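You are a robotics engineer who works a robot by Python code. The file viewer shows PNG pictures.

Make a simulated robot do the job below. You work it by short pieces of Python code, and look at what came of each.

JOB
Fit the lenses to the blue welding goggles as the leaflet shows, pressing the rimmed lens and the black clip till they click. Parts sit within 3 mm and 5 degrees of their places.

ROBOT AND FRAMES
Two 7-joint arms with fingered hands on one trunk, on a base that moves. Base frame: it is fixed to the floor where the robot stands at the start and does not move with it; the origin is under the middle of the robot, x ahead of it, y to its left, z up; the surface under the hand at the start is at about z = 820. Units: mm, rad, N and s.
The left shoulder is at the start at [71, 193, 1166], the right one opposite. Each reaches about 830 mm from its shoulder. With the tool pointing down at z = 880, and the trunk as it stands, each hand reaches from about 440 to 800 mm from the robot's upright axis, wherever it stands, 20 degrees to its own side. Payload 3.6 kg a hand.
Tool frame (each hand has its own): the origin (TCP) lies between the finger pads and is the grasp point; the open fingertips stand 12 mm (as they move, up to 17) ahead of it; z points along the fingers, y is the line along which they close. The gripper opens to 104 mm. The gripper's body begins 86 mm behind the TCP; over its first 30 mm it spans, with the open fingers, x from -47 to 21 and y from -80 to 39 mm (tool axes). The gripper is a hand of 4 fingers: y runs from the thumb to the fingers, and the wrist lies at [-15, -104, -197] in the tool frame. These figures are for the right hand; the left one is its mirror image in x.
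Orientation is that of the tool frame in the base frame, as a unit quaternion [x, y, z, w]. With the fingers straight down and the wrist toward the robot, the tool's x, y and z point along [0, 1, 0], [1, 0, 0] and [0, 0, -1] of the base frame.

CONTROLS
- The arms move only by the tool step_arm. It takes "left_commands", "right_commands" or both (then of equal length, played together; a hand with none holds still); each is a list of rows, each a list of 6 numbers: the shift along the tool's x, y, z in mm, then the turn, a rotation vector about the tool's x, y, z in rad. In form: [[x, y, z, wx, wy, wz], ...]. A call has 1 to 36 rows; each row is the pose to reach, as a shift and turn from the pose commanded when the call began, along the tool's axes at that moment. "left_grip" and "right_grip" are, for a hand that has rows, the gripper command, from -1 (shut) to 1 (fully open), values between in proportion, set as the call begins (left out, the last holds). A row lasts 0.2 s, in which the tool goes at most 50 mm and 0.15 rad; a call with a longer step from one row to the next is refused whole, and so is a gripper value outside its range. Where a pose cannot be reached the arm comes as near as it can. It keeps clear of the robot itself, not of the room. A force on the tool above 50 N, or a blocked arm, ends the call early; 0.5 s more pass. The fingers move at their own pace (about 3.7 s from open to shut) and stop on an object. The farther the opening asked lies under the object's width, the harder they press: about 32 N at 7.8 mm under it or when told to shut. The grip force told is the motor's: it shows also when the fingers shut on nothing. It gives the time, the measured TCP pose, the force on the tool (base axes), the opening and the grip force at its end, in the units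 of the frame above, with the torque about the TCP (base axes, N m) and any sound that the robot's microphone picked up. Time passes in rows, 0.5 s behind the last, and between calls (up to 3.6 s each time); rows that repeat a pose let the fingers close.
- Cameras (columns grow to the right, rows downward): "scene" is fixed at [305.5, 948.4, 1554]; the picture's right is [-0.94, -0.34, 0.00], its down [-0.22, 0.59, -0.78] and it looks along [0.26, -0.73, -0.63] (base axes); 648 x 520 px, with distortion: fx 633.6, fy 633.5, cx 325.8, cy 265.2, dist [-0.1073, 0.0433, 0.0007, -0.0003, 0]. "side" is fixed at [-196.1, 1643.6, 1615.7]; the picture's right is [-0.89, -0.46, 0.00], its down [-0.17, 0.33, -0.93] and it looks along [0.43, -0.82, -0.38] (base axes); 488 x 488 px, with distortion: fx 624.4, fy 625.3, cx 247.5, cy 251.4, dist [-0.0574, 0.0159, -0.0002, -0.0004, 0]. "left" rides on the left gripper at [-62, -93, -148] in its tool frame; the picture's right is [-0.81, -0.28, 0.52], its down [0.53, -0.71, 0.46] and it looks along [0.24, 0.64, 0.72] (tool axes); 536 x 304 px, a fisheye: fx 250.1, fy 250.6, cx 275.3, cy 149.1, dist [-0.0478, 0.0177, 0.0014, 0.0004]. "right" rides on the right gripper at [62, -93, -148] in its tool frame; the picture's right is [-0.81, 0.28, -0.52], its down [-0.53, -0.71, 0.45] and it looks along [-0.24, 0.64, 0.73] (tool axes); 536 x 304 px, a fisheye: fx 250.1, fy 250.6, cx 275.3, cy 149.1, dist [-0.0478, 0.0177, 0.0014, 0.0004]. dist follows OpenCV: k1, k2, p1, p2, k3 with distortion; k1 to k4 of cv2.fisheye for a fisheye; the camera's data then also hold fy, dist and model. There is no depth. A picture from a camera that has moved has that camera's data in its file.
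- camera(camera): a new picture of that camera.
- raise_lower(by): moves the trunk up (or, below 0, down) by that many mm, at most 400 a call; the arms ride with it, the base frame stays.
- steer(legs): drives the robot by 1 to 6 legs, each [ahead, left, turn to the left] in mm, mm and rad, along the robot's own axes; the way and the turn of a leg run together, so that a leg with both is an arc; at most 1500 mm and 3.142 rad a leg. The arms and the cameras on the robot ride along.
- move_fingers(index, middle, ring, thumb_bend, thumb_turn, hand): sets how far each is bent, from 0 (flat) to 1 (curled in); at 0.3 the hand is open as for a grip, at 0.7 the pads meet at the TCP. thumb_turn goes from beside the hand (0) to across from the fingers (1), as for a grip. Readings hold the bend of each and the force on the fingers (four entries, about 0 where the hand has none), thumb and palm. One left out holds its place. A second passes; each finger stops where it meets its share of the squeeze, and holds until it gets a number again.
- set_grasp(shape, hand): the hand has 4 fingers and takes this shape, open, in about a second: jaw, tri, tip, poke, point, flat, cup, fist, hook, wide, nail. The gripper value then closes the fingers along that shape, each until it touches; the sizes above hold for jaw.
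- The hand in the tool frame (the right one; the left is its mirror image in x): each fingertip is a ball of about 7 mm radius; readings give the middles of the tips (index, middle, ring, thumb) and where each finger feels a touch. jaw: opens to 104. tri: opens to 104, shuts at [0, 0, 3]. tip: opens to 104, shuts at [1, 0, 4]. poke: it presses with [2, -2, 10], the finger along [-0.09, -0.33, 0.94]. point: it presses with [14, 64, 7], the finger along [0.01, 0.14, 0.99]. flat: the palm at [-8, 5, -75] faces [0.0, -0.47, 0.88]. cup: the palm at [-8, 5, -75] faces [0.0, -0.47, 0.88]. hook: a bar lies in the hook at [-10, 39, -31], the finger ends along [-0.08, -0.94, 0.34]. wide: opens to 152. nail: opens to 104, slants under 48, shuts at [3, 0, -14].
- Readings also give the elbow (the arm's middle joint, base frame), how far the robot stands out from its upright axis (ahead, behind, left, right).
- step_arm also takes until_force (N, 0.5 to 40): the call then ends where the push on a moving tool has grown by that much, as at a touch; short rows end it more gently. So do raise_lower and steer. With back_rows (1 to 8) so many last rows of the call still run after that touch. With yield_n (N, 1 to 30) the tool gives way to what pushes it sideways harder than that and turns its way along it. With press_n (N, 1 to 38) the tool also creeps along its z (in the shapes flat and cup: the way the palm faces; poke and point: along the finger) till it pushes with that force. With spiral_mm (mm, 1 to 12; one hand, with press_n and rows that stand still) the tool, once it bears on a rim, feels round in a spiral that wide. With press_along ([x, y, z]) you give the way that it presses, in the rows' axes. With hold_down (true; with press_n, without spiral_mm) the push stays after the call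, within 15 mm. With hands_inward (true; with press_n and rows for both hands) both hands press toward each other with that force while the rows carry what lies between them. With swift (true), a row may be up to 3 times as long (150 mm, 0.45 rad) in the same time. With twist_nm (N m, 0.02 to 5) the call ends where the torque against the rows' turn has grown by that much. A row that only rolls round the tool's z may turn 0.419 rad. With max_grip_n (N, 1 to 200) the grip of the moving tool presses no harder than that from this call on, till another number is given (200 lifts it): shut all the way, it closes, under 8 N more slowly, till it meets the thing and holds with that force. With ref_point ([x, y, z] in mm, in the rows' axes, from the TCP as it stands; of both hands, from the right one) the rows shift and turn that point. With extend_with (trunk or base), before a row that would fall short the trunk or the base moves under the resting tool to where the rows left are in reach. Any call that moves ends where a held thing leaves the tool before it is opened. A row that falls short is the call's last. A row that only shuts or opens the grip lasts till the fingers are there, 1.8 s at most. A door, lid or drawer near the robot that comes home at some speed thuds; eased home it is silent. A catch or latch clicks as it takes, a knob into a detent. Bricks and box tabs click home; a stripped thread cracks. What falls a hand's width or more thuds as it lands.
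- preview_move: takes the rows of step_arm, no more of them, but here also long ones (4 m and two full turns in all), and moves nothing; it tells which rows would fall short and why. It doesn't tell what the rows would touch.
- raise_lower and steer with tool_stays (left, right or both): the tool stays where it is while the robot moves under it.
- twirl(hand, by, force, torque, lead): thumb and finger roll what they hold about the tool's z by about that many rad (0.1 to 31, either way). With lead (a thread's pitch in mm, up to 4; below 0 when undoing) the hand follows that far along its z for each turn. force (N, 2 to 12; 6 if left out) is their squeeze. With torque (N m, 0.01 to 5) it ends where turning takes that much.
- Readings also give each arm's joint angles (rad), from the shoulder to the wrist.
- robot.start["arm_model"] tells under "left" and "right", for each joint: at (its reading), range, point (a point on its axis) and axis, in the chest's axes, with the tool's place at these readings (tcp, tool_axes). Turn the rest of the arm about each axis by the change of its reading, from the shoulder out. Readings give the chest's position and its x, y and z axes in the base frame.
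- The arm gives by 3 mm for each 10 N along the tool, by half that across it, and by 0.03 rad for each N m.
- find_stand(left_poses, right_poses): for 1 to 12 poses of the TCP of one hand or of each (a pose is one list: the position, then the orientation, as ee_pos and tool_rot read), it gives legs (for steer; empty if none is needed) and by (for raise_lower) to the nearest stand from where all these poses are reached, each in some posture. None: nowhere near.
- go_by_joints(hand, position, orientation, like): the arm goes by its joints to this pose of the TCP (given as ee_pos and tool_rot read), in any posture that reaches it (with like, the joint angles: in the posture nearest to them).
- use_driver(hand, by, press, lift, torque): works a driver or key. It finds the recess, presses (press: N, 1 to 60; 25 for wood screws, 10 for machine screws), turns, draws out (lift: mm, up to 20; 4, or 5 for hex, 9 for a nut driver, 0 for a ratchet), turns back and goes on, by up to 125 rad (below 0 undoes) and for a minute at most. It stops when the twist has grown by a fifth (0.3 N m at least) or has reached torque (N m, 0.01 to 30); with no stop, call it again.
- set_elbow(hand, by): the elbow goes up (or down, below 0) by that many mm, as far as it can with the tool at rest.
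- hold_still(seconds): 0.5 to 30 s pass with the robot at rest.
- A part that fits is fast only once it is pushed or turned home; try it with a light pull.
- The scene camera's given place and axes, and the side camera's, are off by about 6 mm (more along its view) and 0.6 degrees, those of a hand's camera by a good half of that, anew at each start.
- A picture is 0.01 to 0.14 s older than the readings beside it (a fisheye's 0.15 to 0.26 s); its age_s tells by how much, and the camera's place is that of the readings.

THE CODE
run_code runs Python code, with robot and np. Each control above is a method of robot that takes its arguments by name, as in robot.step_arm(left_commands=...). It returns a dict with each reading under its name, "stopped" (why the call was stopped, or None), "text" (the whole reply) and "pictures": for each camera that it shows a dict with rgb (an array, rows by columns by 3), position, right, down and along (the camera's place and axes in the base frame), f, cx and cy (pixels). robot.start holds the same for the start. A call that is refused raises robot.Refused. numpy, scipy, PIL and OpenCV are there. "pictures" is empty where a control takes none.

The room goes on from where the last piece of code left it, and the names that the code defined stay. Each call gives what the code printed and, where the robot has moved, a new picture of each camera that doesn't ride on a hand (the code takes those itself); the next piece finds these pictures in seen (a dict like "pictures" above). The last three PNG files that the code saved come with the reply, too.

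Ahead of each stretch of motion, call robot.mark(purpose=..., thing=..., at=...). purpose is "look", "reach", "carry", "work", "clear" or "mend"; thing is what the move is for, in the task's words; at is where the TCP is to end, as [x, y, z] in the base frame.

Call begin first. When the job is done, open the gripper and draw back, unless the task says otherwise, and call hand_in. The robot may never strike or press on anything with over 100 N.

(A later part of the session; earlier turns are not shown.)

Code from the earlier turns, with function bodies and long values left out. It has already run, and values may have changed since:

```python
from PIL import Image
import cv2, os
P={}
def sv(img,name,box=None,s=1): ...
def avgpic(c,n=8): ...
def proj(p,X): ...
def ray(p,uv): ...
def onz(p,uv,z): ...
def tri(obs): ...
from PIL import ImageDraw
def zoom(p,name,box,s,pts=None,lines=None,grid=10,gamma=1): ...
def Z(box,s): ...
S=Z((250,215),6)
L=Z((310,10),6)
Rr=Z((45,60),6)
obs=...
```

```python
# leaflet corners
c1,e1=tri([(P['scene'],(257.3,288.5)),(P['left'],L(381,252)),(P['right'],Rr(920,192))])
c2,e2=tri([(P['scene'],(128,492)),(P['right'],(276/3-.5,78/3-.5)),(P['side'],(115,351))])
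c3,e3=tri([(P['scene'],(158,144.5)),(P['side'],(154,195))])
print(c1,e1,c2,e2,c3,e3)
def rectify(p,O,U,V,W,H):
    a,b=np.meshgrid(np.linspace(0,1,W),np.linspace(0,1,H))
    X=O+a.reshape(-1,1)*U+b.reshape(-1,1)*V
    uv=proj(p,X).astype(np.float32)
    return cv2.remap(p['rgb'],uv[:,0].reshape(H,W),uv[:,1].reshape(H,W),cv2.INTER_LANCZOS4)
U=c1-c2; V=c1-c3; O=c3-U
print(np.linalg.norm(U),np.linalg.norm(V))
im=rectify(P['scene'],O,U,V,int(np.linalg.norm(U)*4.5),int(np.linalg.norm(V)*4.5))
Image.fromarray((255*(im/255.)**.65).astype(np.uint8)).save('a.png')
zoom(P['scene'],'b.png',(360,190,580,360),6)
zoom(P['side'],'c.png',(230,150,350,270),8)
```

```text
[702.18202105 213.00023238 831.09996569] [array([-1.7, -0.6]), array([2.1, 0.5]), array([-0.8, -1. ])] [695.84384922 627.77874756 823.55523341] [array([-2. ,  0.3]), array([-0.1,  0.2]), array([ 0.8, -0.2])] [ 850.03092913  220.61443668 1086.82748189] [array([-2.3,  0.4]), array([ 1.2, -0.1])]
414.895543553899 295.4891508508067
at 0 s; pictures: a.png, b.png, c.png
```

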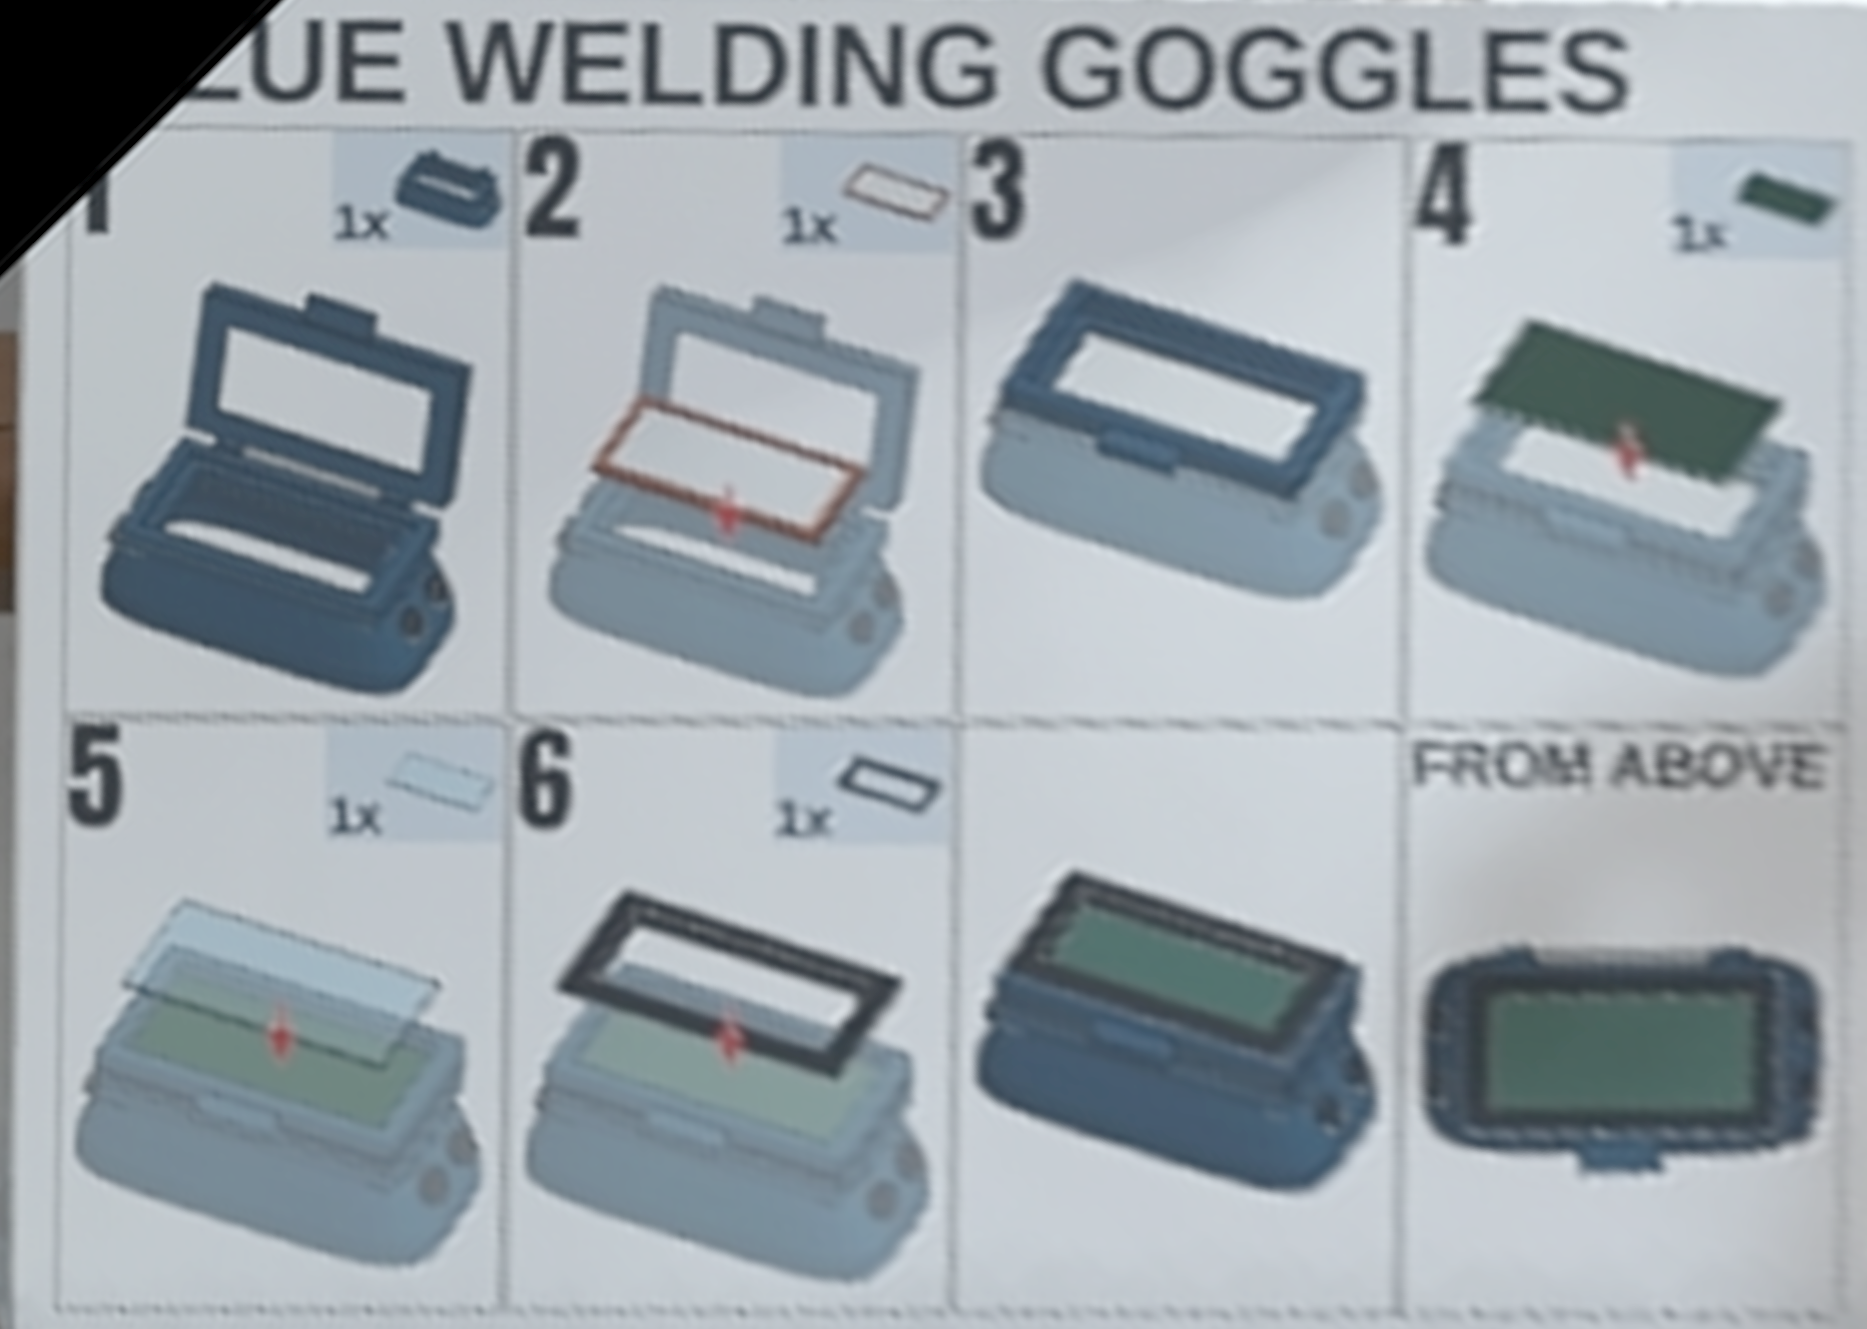

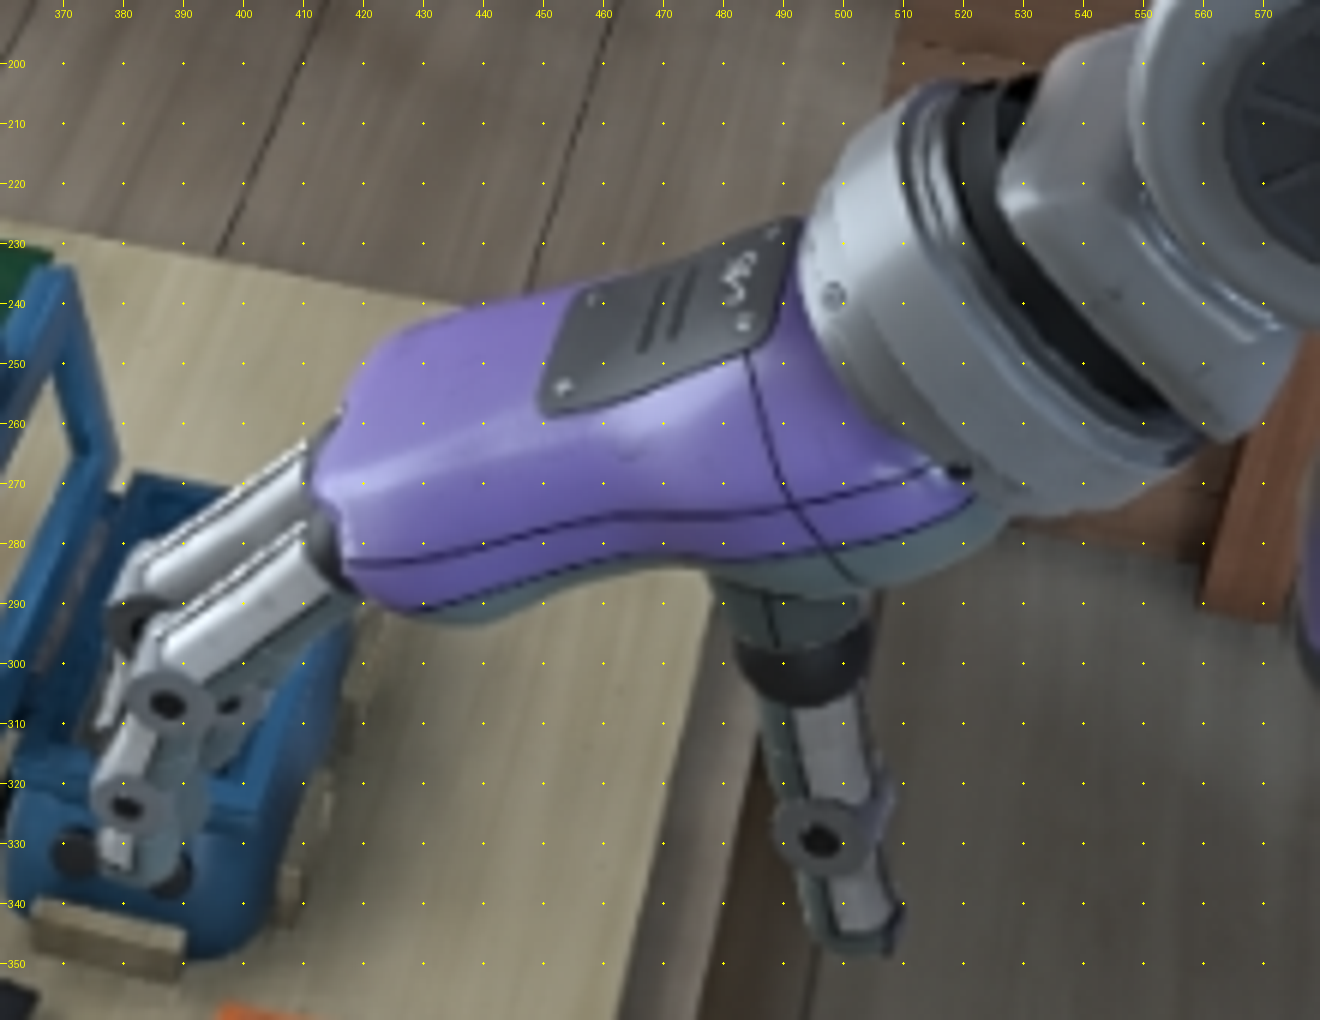

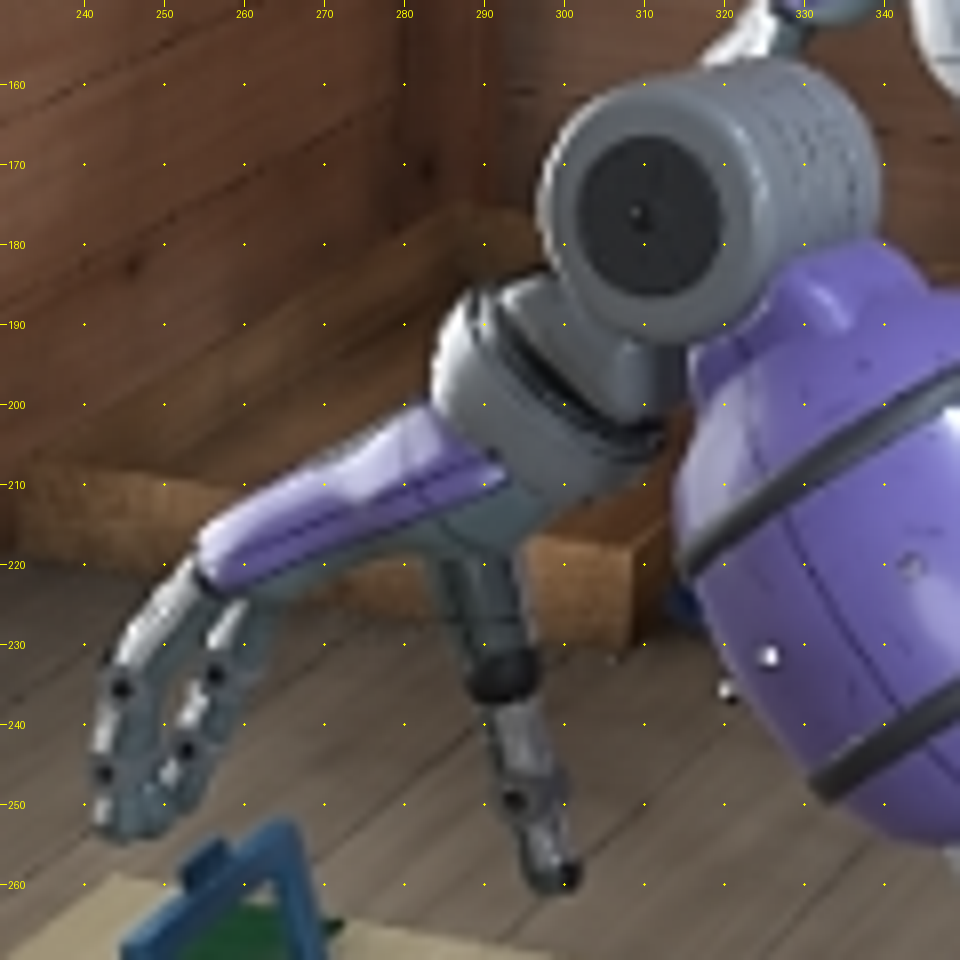

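```python
from scipy.spatial.transform import Rotation as Rot
from scipy.optimize import least_squares
st=robot.start
def T(r,h): return np.array(r[h+'_ee_pos'],float),Rot.from_quat(r[h+'_tool_rot']).as_matrix()
def tips(r,h):
    p,R=T(r,h); return p+np.array(r[h+'_fingertips'])@R.T
r0=robot.camera(camera='left'); print(r0.keys()); print(r0['text'])
def circ(p,C,r=7):
    v=C-p['position']; v/=np.linalg.norm(v); a=np.cross(v,[0,0,1.]); a/=np.linalg.norm(a); b=np.cross(v,a)
    t=np.linspace(0,2*np.pi,20); return C+r*(np.outer(np.cos(t),a)+np.outer(np.sin(t),b))
allt=np.r_[tips(st,'left'),tips(st,'right')]
zoom(P['scene'],'a.png',(360,60,580,360),5,lines=[circ(P['scene'],c) for c in allt])
zoom(P['left'],'b.png',(190,90,340,304),6,lines=[circ(P['left'],c) for c in allt[:4]])
zoom(P['right'],'c.png',(210,90,360,304),6,lines=[circ(P['right'],c) for c in allt[4:]])
```

```text
dict_keys(['stopped', 'text', 'taken', 'pictures'])
taken
at 0 s; pictures: a.png, b.png, c.png
```

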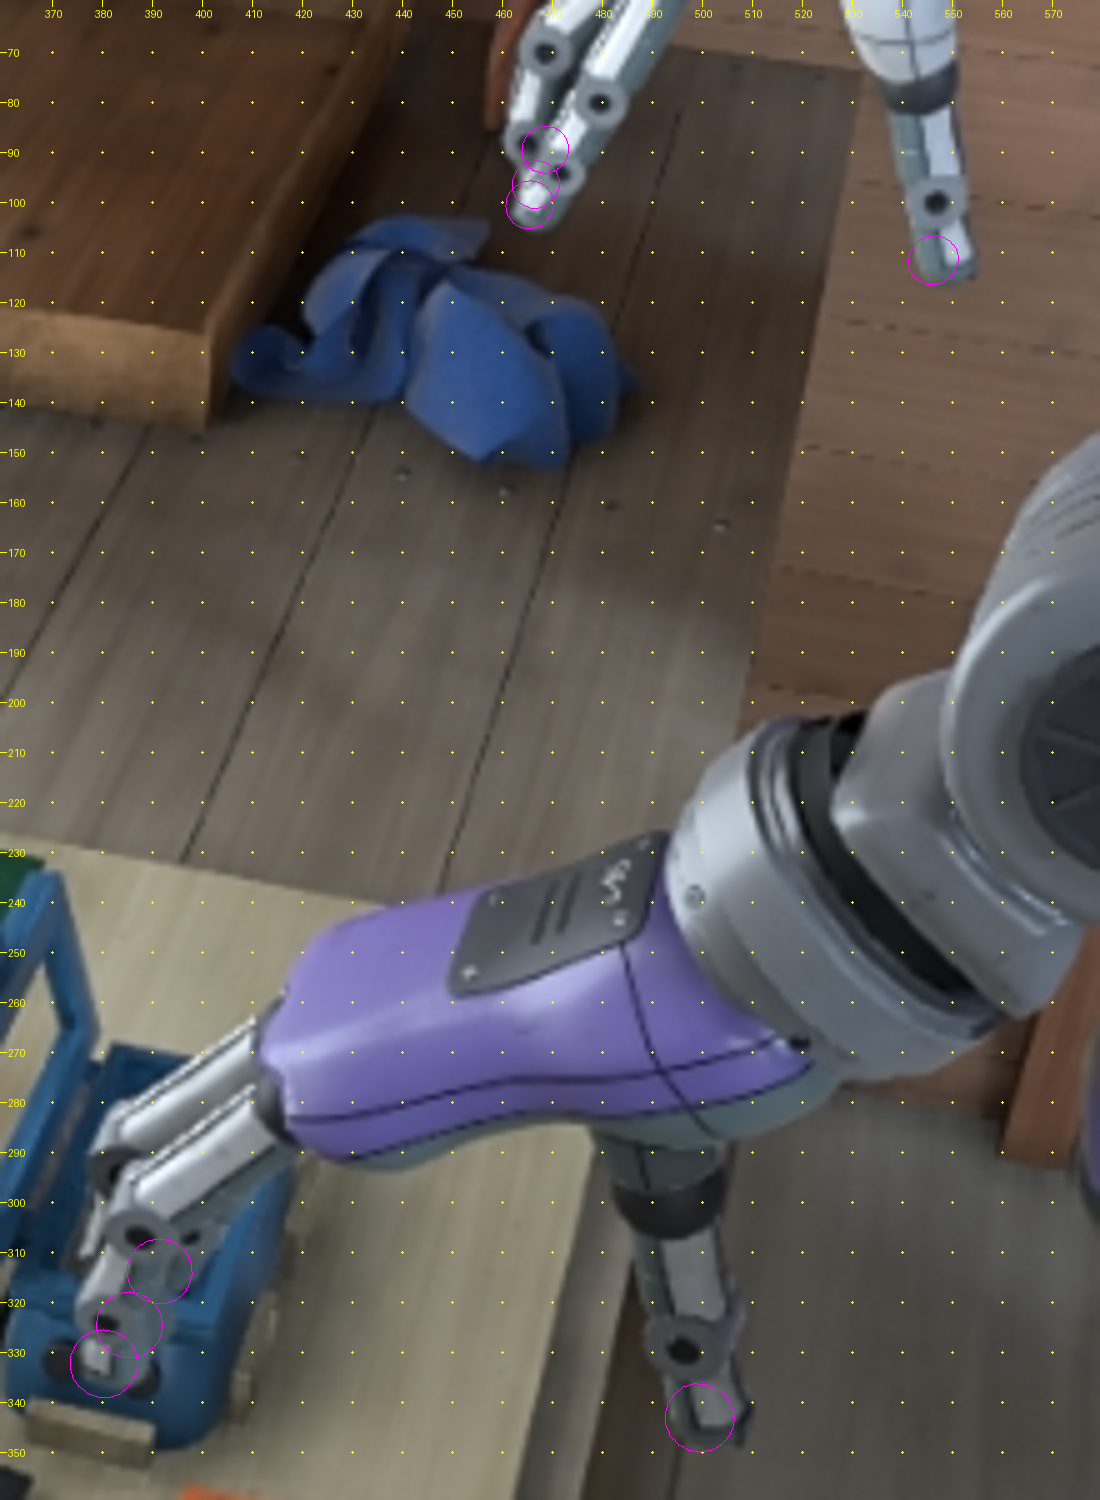

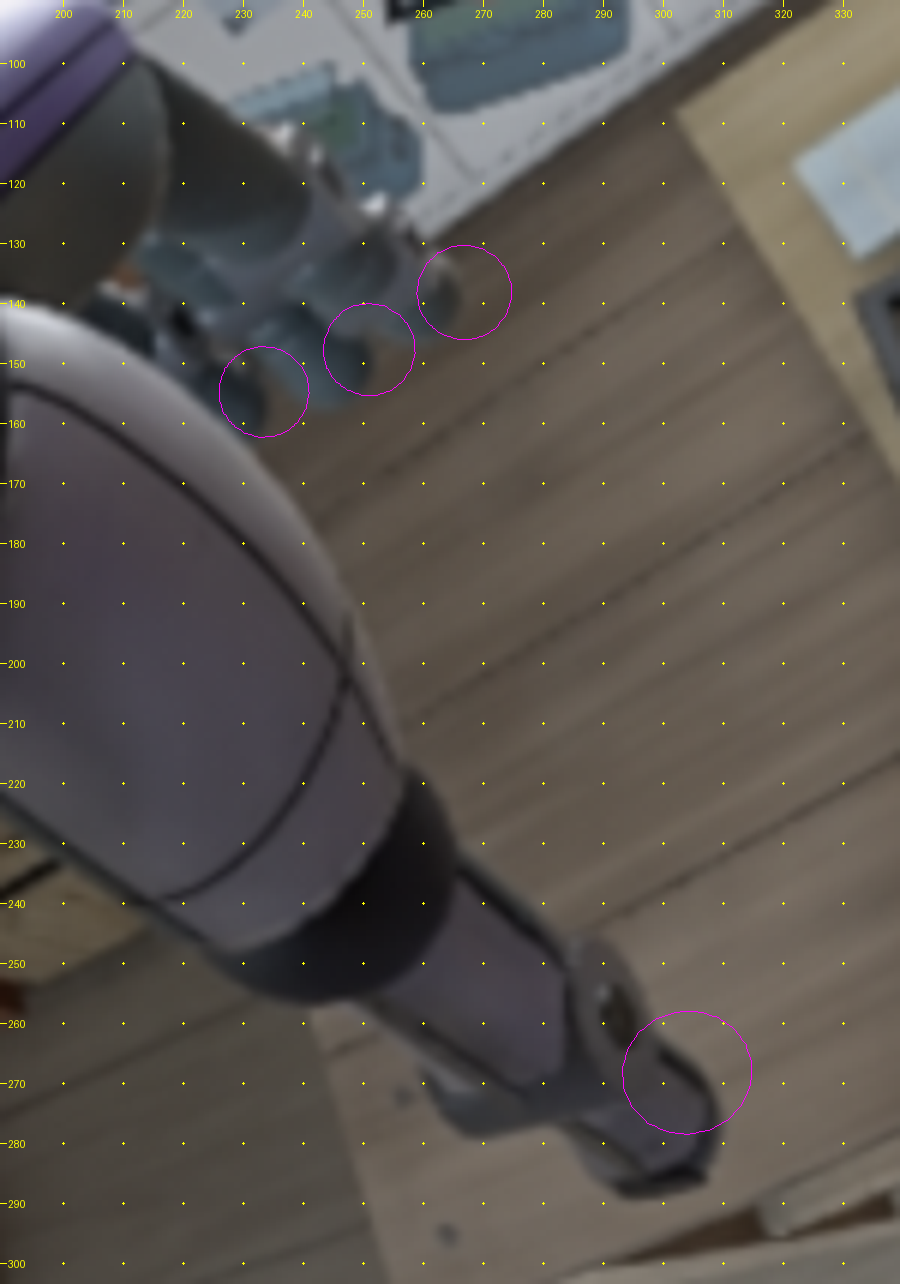

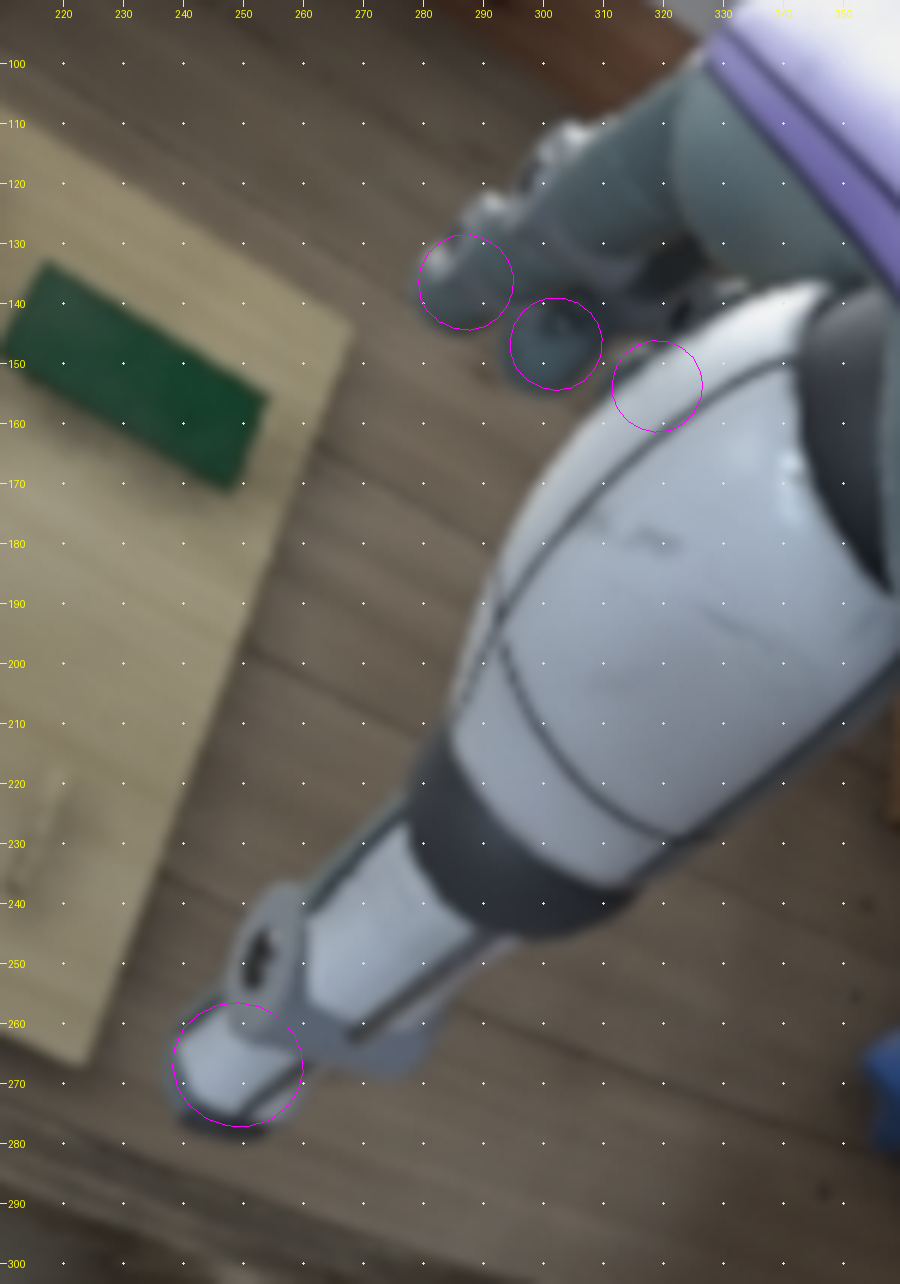

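```python
Sd=Z((160,240),7)
for k,xy in {'o_fr':(786,508),'o_nr':(908,538),'o_nl':(793,666),'o_fl':(662,636),'k_fr':(546,461),'k_nr':(666,502),'k_nl':(488,628),'k_fl':(361,583),
 'y_fr':(474,261),'y_nl':(456,386),'y_fl':(348,362),'c_nr':(485,445),'c_fr':(373,420),'g_nr':(792,178),'g_fl':(586,242),'b_fr':(592,133),'b_fl':(52,551),'b_nl':(879,755),'G_nr':(936,271),'G_fr':(792,243),'G_nl':(813,381),'F_tl2':(595,198),'F_tr':(747,87)}.items():
    obs[k]['side']=Sd(*xy)
obs['b_nr']={'side':Sd(1283,265),'right':(224,267.3)}
def corr(p,d):
    q=dict(p); R=np.array([p['right'],p['down'],p['along']]).T
    u,s,vt=np.linalg.svd(R); R=u@vt
    q['position']=p['position']+R@d[:3]; R2=R@Rot.from_rotvec(d[3:6]).as_matrix()
    q['right'],q['down'],q['along']=R2.T; return q
cams=['scene','side','left','right']
tl,tr=tips(st,'left'),tips(st,'right')
known=[('left',tl[0],(258.5,139.0)),('left',tl[1],(243.3,150.3)),('left',tl[2],(226,157)),('left',tl[3],(297.5,277)),
('right',tr[0],(286,137.2)),('right',tr[1],(301.3,147.8)),('right',tr[3],(248.8,267.2)),
('scene',tr[0],(465.8,100.4)),('scene',tr[3],(547.5,111.2)),('scene',tl[3],(500.3,341.5)),('scene',tl[2],(382.5,330.7))]
S2=Z((360,190),6); Sd2=Z((230,150),8)
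obs['thIP']={'scene':S2(821,841),'side':Sd2(514,798)}
obs['rPIP']={'scene':S2(167,704),'side':Sd2(121,690)}
obs['rDIP']={'scene':S2(126,806),'side':Sd2(105,773)}
obs['rMCP']={'scene':S2(340,545),'side':Sd2(212,583)}
obs['thMCP']={'scene':S2(803,650),'side':Sd2(503,672),'left':(243,234)}
obs['RthIP']={'scene':(546.7,100),'right':(252.5,249.3)}
keys=list(obs)
X0=np.array([tri([(P[c],uv) for c,uv in obs[k].items()])[0] for k in keys])
sig={'scene':[5,5,8,.008,.008,.008],'side':[5,5,8,.008,.008,.008],'left':[3,3,4,.005,.005,.005],'right':[3,3,4,.005,.005,.005]}
def res(x):
    D=x[:24].reshape(4,6); X=x[24:].reshape(-1,3); Q={c:corr(P[c],D[i]) for i,c in enumerate(cams)}
    r=[D[i]/sig[c] for i,c in enumerate(cams)]
    for c in cams:
        idx=[i for i,k in enumerate(keys) if c in obs[k]]
        r.append(((proj(Q[c],X[idx])-np.array([obs[keys[i]][c] for i in idx]))/.5).ravel())
    for c,Xk,uv in known: r.append((proj(Q[c],Xk)[0]-uv)/.8)
    for g in ['o_','k_','c_','y_','g_','b_','G_']:
        z=X[[i for i,k in enumerate(keys) if k.startswith(g)],2]; r.append((z-z.mean())/.5)
    return np.concatenate(r)
sol=least_squares(res,np.r_[np.zeros(24),X0.ravel()],loss='soft_l1',x_scale='jac')
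D0=dict(zip(cams,sol.x[:24].reshape(4,6))); LM=dict(zip(keys,sol.x[24:].reshape(-1,3)))
np.set_printoptions(suppress=True,precision=3,linewidth=160)
print(D0, np.sqrt(np.mean(sol.fun**2)))
for k in keys: print(k,LM[k].round(1))
p,R=T(st,'left')
for k in ['thIP','thMCP','rPIP','rDIP','rMCP']: print(k,((LM[k]-p)@R).round(1))
for c,Xk,uv in known: print(c,proj(corr(P[c],D0[c]),Xk)[0]-uv)
print(st['pictures'].keys())
def Rd(yaw): return Rot.from_euler('z',yaw,degrees=True).as_matrix()@np.diag([1.,-1,-1])
def row(p0,R0,p1,R1): return list(map(float,np.r_[R0.T@(np.array(p1)-p0),Rot.from_matrix(R0.T@R1).as_rotvec()]))
pv=robot.preview_move(left_commands=[row(p,R,q,Rd(0)) for q in [(400,349,930),(400,349,842),(400,349,920),(462,202,920),(462,202,880),(462,202,960),(585,57,930),(585,57,842),(578,355,930),(578,355,842),(507,360,842)]])
print(pv['text'])
```

```text
{'scene': array([ 1.472, -0.419, -4.071, -0.001, -0.006,  0.003]), 'side': array([ 0.944,  1.447, -0.184,  0.001,  0.001, -0.001]), 'left': array([ 4.037, -2.498,  6.63 , -0.004,  0.009,  0.003]), 'right': array([ 1.235, -1.426, -2.948, -0.003, -0.003,  0.002])} 0.6171771906908187
o_fr [432.3 295.3 838.7]
o_nr [381.5 294.7 838.5]
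o_nl [378.3 402.3 838.4]
o_fl [429.7 403.9 838.3]
k_fr [535.9 299.  835.5]
k_nr [478.6 305.6 835.1]
k_nl [491.7 421.4 834.9]
k_fl [549.1 415.  835.2]
c_fr [612.7 300.3 837.2]
c_nr [561.7 299.7 837.4]
c_nl [559.1 407.3 836.9]
c_fl [610.  409.2 837.1]
y_fr [650.7 151.5 838.7]
y_nl [597.1 259.3 838.5]
y_fl [648.4 259.3 838.4]
g_fr [619.3   2.2 839. ]
g_nr [568.8   1.6 838.9]
g_fl [616.8 109.  838.8]
b_fr [684.3 -21.1 828.5]
b_fl [672.5 435.  828.4]
b_nl [333.6 425.1 828.4]
G_fr [503.3 142.  875.1]
G_nr [439.2 139.7 875.1]
G_nl [435.5 261.5 875.2]
G_fl [500.2 262.9 874.9]
F_tl [520.9 264.8 940.1]
F_tr [524.4 141.5 940.4]
F_bl [505.1 262.6 877.5]
F_br [507.9 141.2 878.2]
F_tl2 [531.1 264.6 937.6]
F_tr2 [533.9 141.7 938.9]
b_nr [346.7 -32.7 828.4]
thIP [ 299.2  472.4 1107.6]
rPIP [ 406.5  499.5 1129.3]
rDIP [ 412.4  498.7 1103.2]
rMCP [ 382.9  488.5 1161.6]
thMCP [ 309.   461.  1138.3]
RthIP [ 297.4   64.1 1180.8]
thIP [  7.2 -51.2 -19.9]
thMCP [ -4.1 -41.5 -50.6]
rPIP [ 34.4  56.1 -41.7]
rDIP [ 33.5  62.  -15.6]
rMCP [ 23.4  32.4 -74. ]
left [1.217 0.915]
left [ 0.288 -0.599]
left [-0.265 -0.031]
left [-0.549 -1.504]
right [0.414 0.3  ]
right [ 0.007 -0.269]
right [ 0.007 -1.117]
scene [ 1.712 -0.209]
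scene [ 0.598 -0.293]
scene [1.07  0.401]
scene [0.228 0.737]
dict_keys(['scene', 'right', 'left', 'side'])
every row is in reach
left fingertips at the last pose, as now bent (base frame): [[501.0, 301.0, 840.0], [518.0, 300.0, 839.0], [535.0, 299.0, 843.0], [507.0, 418.0, 841.0]]
at 0 s; pictures: scene, side
```

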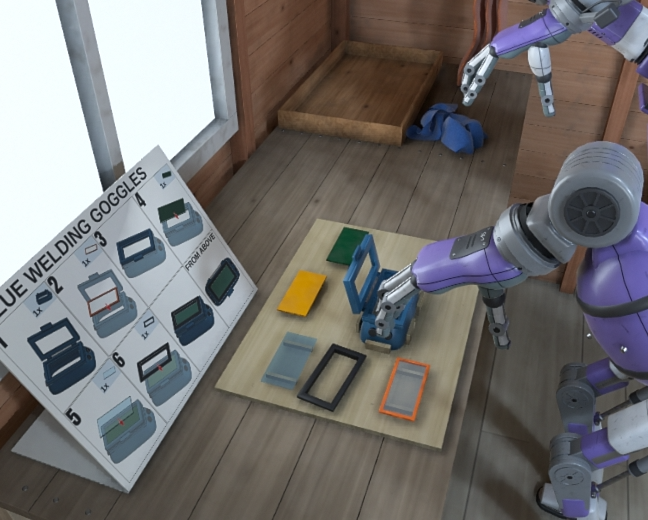

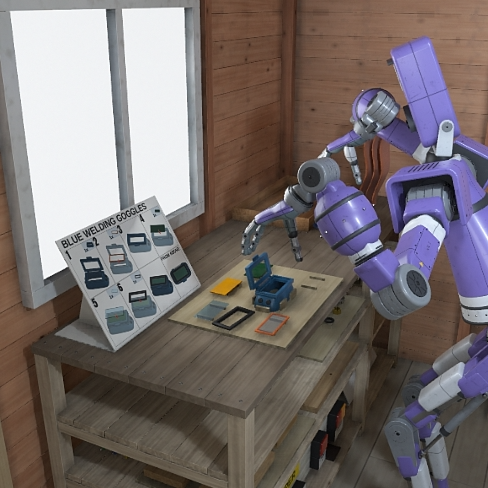

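```python
CMD={h:T(st,h) for h in ['left','right']}
last=st
def show(r,h='left'):
    global last; last=r
    p,R=T(r,h); e=Rot.from_matrix(R@np.diag([1.,-1,-1])).as_euler('xyz',degrees=True)
    print('t',r['clock'],'stopped',r['stopped'],'pos',p,'eul',e.round(2),'F',r[h+'_ft_force'],'Tq',r[h+'_wrist_torque'],'w',r[h+'_gripper_width'],'gf',r[h+'_grasp_force'])
    print('  tips',r[h+'_fingertips'],'ff',r[h+'_finger forces'],'bend',r[h+'_bend'])
    for k in r:
        if k not in st: print('  ',k,r[k])
def smooth_rows(h,wps,vmax=35,wmax=.13,nmin=2,blend=25):
    # wps: list of (pos,R); corners rounded, eased in and out
    p0,R0=CMD[h]; Ps=[p0]+[np.array(w[0],float) for w in wps]; Rs=[R0]+[w[1] for w in wps]
    Q=np.array([np.r_[p,Rot.from_matrix(R0.T@R).as_rotvec()*vmax/wmax] for p,R in zip(Ps,Rs)])
    pts=[Q[0]]
    for i in range(1,len(Q)-1):
        a=Q[i-1]-Q[i]; b=Q[i+1]-Q[i]; la,lb=np.linalg.norm(a),np.linalg.norm(b)
        A=Q[i]+a/la*min(blend,la/2); B=Q[i]+b/lb*min(blend,lb/2)
        for t in np.linspace(0,1,9): pts.append((1-t)**2*A+2*t*(1-t)*Q[i]+t*t*B)
    pts.append(Q[-1]); pts=np.array(pts); d=np.diff(pts,axis=0)
    s=np.r_[0,np.cumsum(np.maximum(np.linalg.norm(d[:,:3],axis=1),np.linalg.norm(d[:,3:],axis=1))+1e-9)]
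    n=int(min(36,max(nmin,np.ceil(s[-1]/vmax+2.5))))
    v=np.minimum(1,np.minimum((np.arange(n)+1)/3,(n-np.arange(n)-.4)/3.5)); u=np.cumsum(v)/v.sum()*s[-1]
    out=np.array([np.interp(u,s,pts[:,j]) for j in range(6)]).T
    return [list(map(float,np.r_[R0.T@(o[:3]-p0),o[3:]*wmax/vmax])) for o in out]
def go(wps,h='left',grip=None,hold=0,vmax=35,nmin=2,blend=25,**kw):
    rows=smooth_rows(h,wps,vmax=vmax,nmin=nmin,blend=blend); rows+=[rows[-1]]*hold
    a={h+'_commands':rows}
    if grip is not None: a[h+'_grip']=float(grip)
    r=robot.step_arm(**a,**kw)
    CMD[h]=(np.array(wps[-1][0],float),wps[-1][1])
    if r['stopped'] or 'press_n' in kw or 'yield_n' in kw: CMD[h]=(T(r,h)[0],wps[-1][1])
    show(r,h); return r
V=[dict(name='s0_'+c,cam=c,pic=P[c],r=st) for c in cams]
def snap(name,cs=('left',),n=8):
    out=[]
    for c in cs:
        v=dict(name=name+'_'+c,cam=c,pic=avgpic(c,n if c in('left','right') else 3),r=last); V.append(v); out.append(v)
    return out
def view(name): 
    v=[v for v in V if v['name']==name][-1]; return corr(v['pic'],D0[v['cam']])
print(st['pictures']['right']['position'],st['pictures']['left']['position'])
robot.mark(purpose='reach',thing='rimmed lens',at=[401,349,842])
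show(robot.set_grasp(shape='wide',hand='left'))
r=go([((401,349,905),Rd(1.5))],grip=0.6)
print(r['text'])
snap('h1',('left','scene','right','side'))
sv(view('h1_left')['rgb'],'a.png',None,3)
```

```text
[ 256.2  116.3 1308.8] [ 257.1  403.9 1235.6]
t 0.9 stopped None pos [ 350.4  465.2 1087.7] eul [ 0.08 -0.08 90.  ] F [-0.1, 0.0, -0.2] Tq [-0.03, 0.0, 0.02] w 149.3 gf 0.0
  tips [[-5.7, 80.9, -14.0], [11.2, 80.5, -10.4], [27.6, 80.1, -12.9], [0.0, -82.5, -13.6]] ff [0.0, 0.1, 0.1, 0.0, 0.0, 0.1] bend [0.14, 0.18, 0.16, 0.0, 1.0]
t 4.3 stopped None pos [402.5 346.8 905.2] eul [-0.11  0.23  1.26] F [1.1, 0.5, -0.1] Tq [0.01, 0.01, -0.01] w 120.4 gf 0.0
  tips [[-6.4, 67.0, -1.6], [10.7, 67.3, -1.0], [28.7, 67.5, -4.3], [-0.2, -67.6, -2.4]] ff [0.0, 0.1, 0.0, 0.1, 0.0, 0.0] bend [0.26, 0.26, 0.24, 0.03, 0.97]
   left joints allow a turn about the tool's z of [2.094, -2.618]
clock: 4.3
left_ee_pos: [402.5, 346.8, 905.2]
left_tool_rot: [1.0, 0.011, -0.002, 0.001]
left_ft_force: [1.1, 0.5, -0.1]
left_wrist_torque: [0.01, 0.01, -0.01]
left_gripper_width: 120.4
left_grasp_force: 0.0
left_shape: wide
left_bend: [0.26, 0.26, 0.24, 0.03, 0.97]
left_finger forces: [0.0, 0.1, 0.0, 0.1, 0.0, 0.0]
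left_fingertips: [[-6.4, 67.0, -1.6], [10.7, 67.3, -1.0], [28.7, 67.5, -4.3], [-0.2, -67.6, -2.4]]
left_joint angles: [0.761, 1.187, -0.136, 1.717, 1.854, -1.597, -1.286]
left_elbow: [132.5, 479.4, 1057.8]
right_ee_pos: [350.6, 54.3, 1163.0]
right_tool_rot: [0.707, 0.707, 0.001, 0.001]
right_ft_force: [0.2, -0.5, -0.7]
right_wrist_torque: [0.01, -0.02, -0.02]
right_gripper_width: 103.8
right_grasp_force: 0.1
right_shape: jaw
right_bend: [0.3, 0.3, 0.3, 0.3, 0.97]
right_finger forces: [0.0, 0.0, 0.0, 0.0, 0.0, 0.0]
right_fingertips: [[6.0, 58.1, 3.1], [-11.4, 59.2, 4.1], [-27.9, 59.7, -0.3], [0.1, -58.7, 2.5]]
right_joint angles: [2.44, 0.173, -1.166, 2.105, -1.634, 2.011, -1.279]
right_elbow: [356.6, -221.3, 1289.0]
left joints allow a turn about the tool's z of: [2.094, -2.618]
trunk travel left (down, up): [-399.0, 137.0]
robot x, y, heading: [1.6, -1.2, -0.006]
stands out: [460.0, 260.0, 569.0, 292.0]
chest position: [54.0, 0.8, 1174.8]
chest axes: [[0.8803, 0.0, -0.4745], [0.0, 1.0, 0.0], [0.4745, 0.0, 0.8803]]
at 4 s; pictures: scene, side, a.png
```

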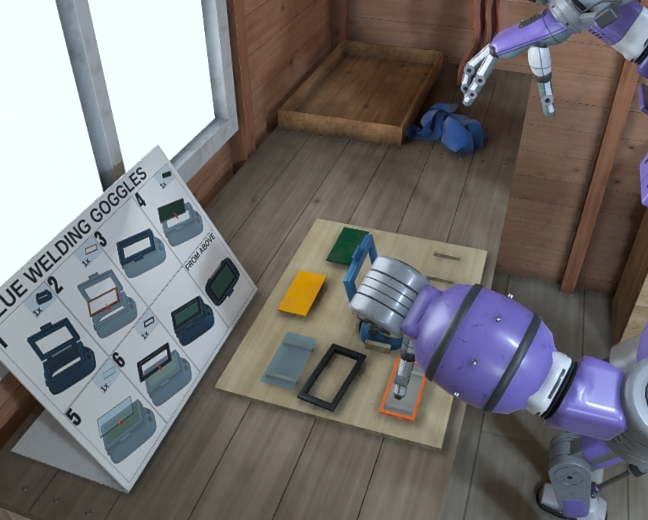

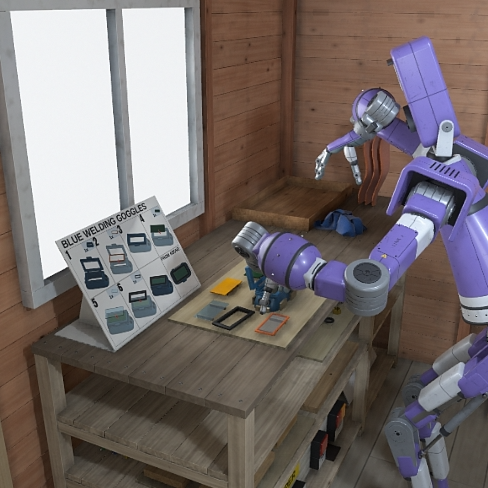

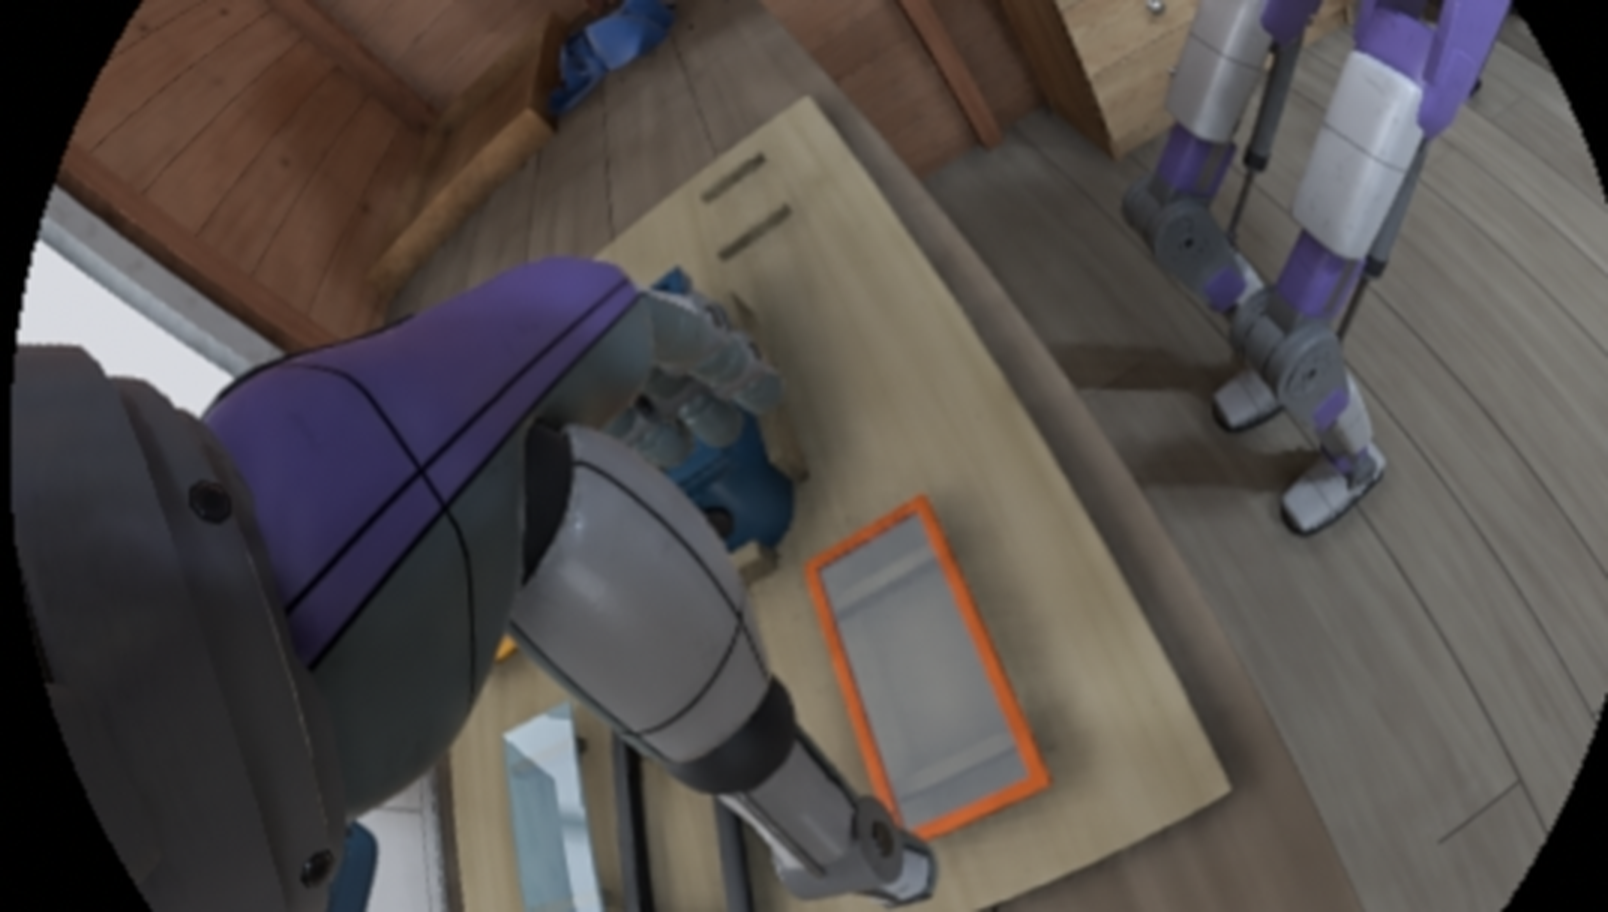

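```python
from scipy.ndimage import map_coordinates, gaussian_filter1d
def rectfit(g):
    a=np.array([LM[g+'_'+k] for k in ['fr','nr','nl','fl']]); c=a.mean(0); u=(a[3]+a[2]-a[0]-a[1])/2; w=(a[0]+a[3]-a[1]-a[2])/2
    return dict(x=c[0],y=c[1],z=c[2],a=np.degrees(np.arctan2(-u[0],u[1])),L=np.linalg.norm(u),W=np.linalg.norm(w))
LM['y_nr']=LM['y_fr']+LM['y_nl']-LM['y_fl']; LM['g_nl']=LM['g_nr']+LM['g_fl']-LM['g_fr']
M={}
for g,t in zip('okcygbG',[3.5,2,1.2,3,3,8,6]):
    for k,v in rectfit(g).items(): M[g+'.'+k]=v
    M[g+'.t']=t
M['o.z']+=1; M['o.L']=108; M['o.W']=51; M['o.Li']=100; M['o.Wi']=43
M['k.Li']=99; M['k.Wi']=41; M['k.ti']=6; M['o.ti']=1
M['G.Li']=100; M['G.Wi']=43; M['G.ti']=5
def frame(M,g):
    R=Rot.from_euler('xyz',[M.get(g+'.rx',0),M.get(g+'.ry',0),M[g+'.a']],degrees=True).as_matrix()
    return np.array([M[g+'.x'],M[g+'.y'],M[g+'.z']]),R
def edge(M,e):
    g,side,suf,dz=e  # side n,f,l,r ; suf '' or 'i'.. ; dz None or key
    w=M[g+'.W'+suf]/2; l=M[g+'.L'+suf]/2; z=-M[g+'.'+dz] if dz else 0
    E={'n':[[-w,-l,z],[-w,l,z]],'f':[[w,-l,z],[w,l,z]],'l':[[-w,l,z],[w,l,z]],'r':[[-w,-l,z],[w,-l,z]]}[side]
    c,R=frame(M,g); return c+np.array(E)@R.T
NRM={'n':[-1,0,0],'f':[1,0,0],'l':[0,1,0],'r':[0,-1,0]}
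def sil(p,g,side,suf='',t='t'):
    e=edge(M,(g,side,suf,None)); n=frame(M,g)[1]@NRM[side]; vis=(p['position']-e[0])@n>0
    if suf=='i': vis=not vis
    return (g,side,suf,t if vis else None)
def measure(p,E,rng=(.12,.88),w=3,step=2.5,thr=6,fn=None):
    uv=proj(p,E[0]+np.outer(rng,E[1]-E[0])); n=int(np.clip(np.linalg.norm(uv[1]-uv[0])/step,4,40))
    ts=np.linspace(*rng,n); X=E[0]+np.outer(ts,E[1]-E[0]); a=proj(p,X); b=proj(p,X+(E[1]-E[0])*1e-3)
    d=b-a; d/=np.linalg.norm(d,axis=1)[:,None]; nn=np.c_[-d[:,1],d[:,0]]
    s=np.arange(-w-1,w+1.01,.25); img=p['rgb'].astype(float); out=[]; offs=[]
    for i in range(n):
        if not(3<a[i,0]<img.shape[1]-4 and 3<a[i,1]<img.shape[0]-4): continue
        q=a[i]+s[:,None,None]*nn[i]+np.array([-1,0,1])[None,:,None]*d[i]
        x0,y0=np.maximum(a[i].astype(int)-15,0); sub=img[y0:y0+31,x0:x0+31]
        pr=np.stack([map_coordinates(sub[...,c],[q[...,1]-y0,q[...,0]-x0],order=3,mode='nearest').mean(1) for c in range(3)],1)
        g=gaussian_filter1d(pr,2,axis=0,order=1)*4
        g=np.linalg.norm(g,axis=1) if fn is None else np.abs(g@np.array(fn))
        j=np.argmax(g[4:-4])+4
        if g[j]<thr or g[j]<g[j-1] or g[j]<g[j+1]: continue
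        o=s[j]+.25*.5*(g[j-1]-g[j+1])/(g[j-1]-2*g[j]+g[j+1]); out.append(a[i]+o*nn[i]); offs.append((ts[i],o))
    if len(out)<3: return np.zeros((0,2))
    out=np.array(out); offs=np.array(offs)
    from scipy.stats import theilslopes
    sl=theilslopes(offs[:,1],offs[:,0])[0]; rr=offs[:,1]-sl*offs[:,0]; rr-=np.median(rr)
    return out[np.abs(rr)<.6]
EO={}
def addobs(vn,spec,w=3):
    p=view(vn)
    for s in spec:
        rng=(.12,.88)
        if not isinstance(s,str): s,rng=s[0],s[1:]
        g,sides=s.split(':')[:2]; suf=s.split(':')[2] if s.count(':')>1 else ''
        for sd in sides:
            e=sil(p,g,sd,suf,'t'+suf)
            if g=='b': e=(g,sd,'',None)
            if s.count(':')>2: e=(g,sd,suf,s.split(':')[3] or None)
            m=measure(p,edge(M,e),rng,w)
            if len(m)>=3: EO[(vn,e,rng)]=m
            else: EO.pop((vn,e,rng),None); print('none',vn,e)
def eres(p,E,m):
    v=ray(p,m); n=np.cross(E[0]-p['position'],E[1]-p['position']); n/=np.linalg.norm(n); return v@n*p['f']
def outline(g,suf='',dz=None):
    a=edge(M,(g,'n',suf,dz)); b=edge(M,(g,'f',suf,dz)); return [a[0],a[1],b[1],b[0],a[0]]
def draw(vn,name,box,s,lines=None,gamma=1,dots=True,grid=10):
    p=view(vn); zoom(p,name,box,s,lines=lines,gamma=gamma,grid=grid)
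    im=Image.open(name); d=ImageDraw.Draw(im)
    for k,m in EO.items():
        if k[0]==vn and dots:
            for u,v in m:
                x,y=(u-box[0]+.5)*s,(v-box[1]+.5)*s; d.ellipse([x-1.5,y-1.5,x+1.5,y+1.5],fill='lime')
    im.save(name)
SPEC={
's0_scene':['o:nflr','k:nflr','c:nflr','y:nflr','g:fr',('g:l',.3,.88),'b:lf',('b:r',.45,.95),('b:n',.5,.95)],
's0_side':['o:nflr','k:nflr','y:flr','b:lnf',('b:r',.05,.6)],
's0_left':['o:nflr','k:nflr','c:nflr','y:fl','g:r',('g:n',.1,.7),('b:lf',.05,.95),('b:r',.25,.95),('b:n',.25,.95)],
's0_right':['o:nflr','k:nflr','c:nf','y:f','g:nflr',('b:nflr',.05,.95)],
'h1_scene':[('b:r',.05,.45),('b:n',.03,.2)],
'h1_left':['o:nr',('o:f',.1,.8),('o:l',.12,.7),('b:n',.05,.95),('b:r',.05,.55),('b:l',.03,.28),('c:f',.1,.75),('c:n',.25,.75),'c:r'],
}
for vn,s in SPEC.items(): addobs(vn,s,w=4 if vn=='h1_left' else 2)
draw('h1_left','a.png',(150,20,430,304),4,lines=[outline(g) for g in 'okcb'])
draw('s0_left','b.png',(296,5,536,250),5,lines=[outline(g) for g in 'okcbygG'])
```

```text
at 4 s; pictures: a.png, b.png
```

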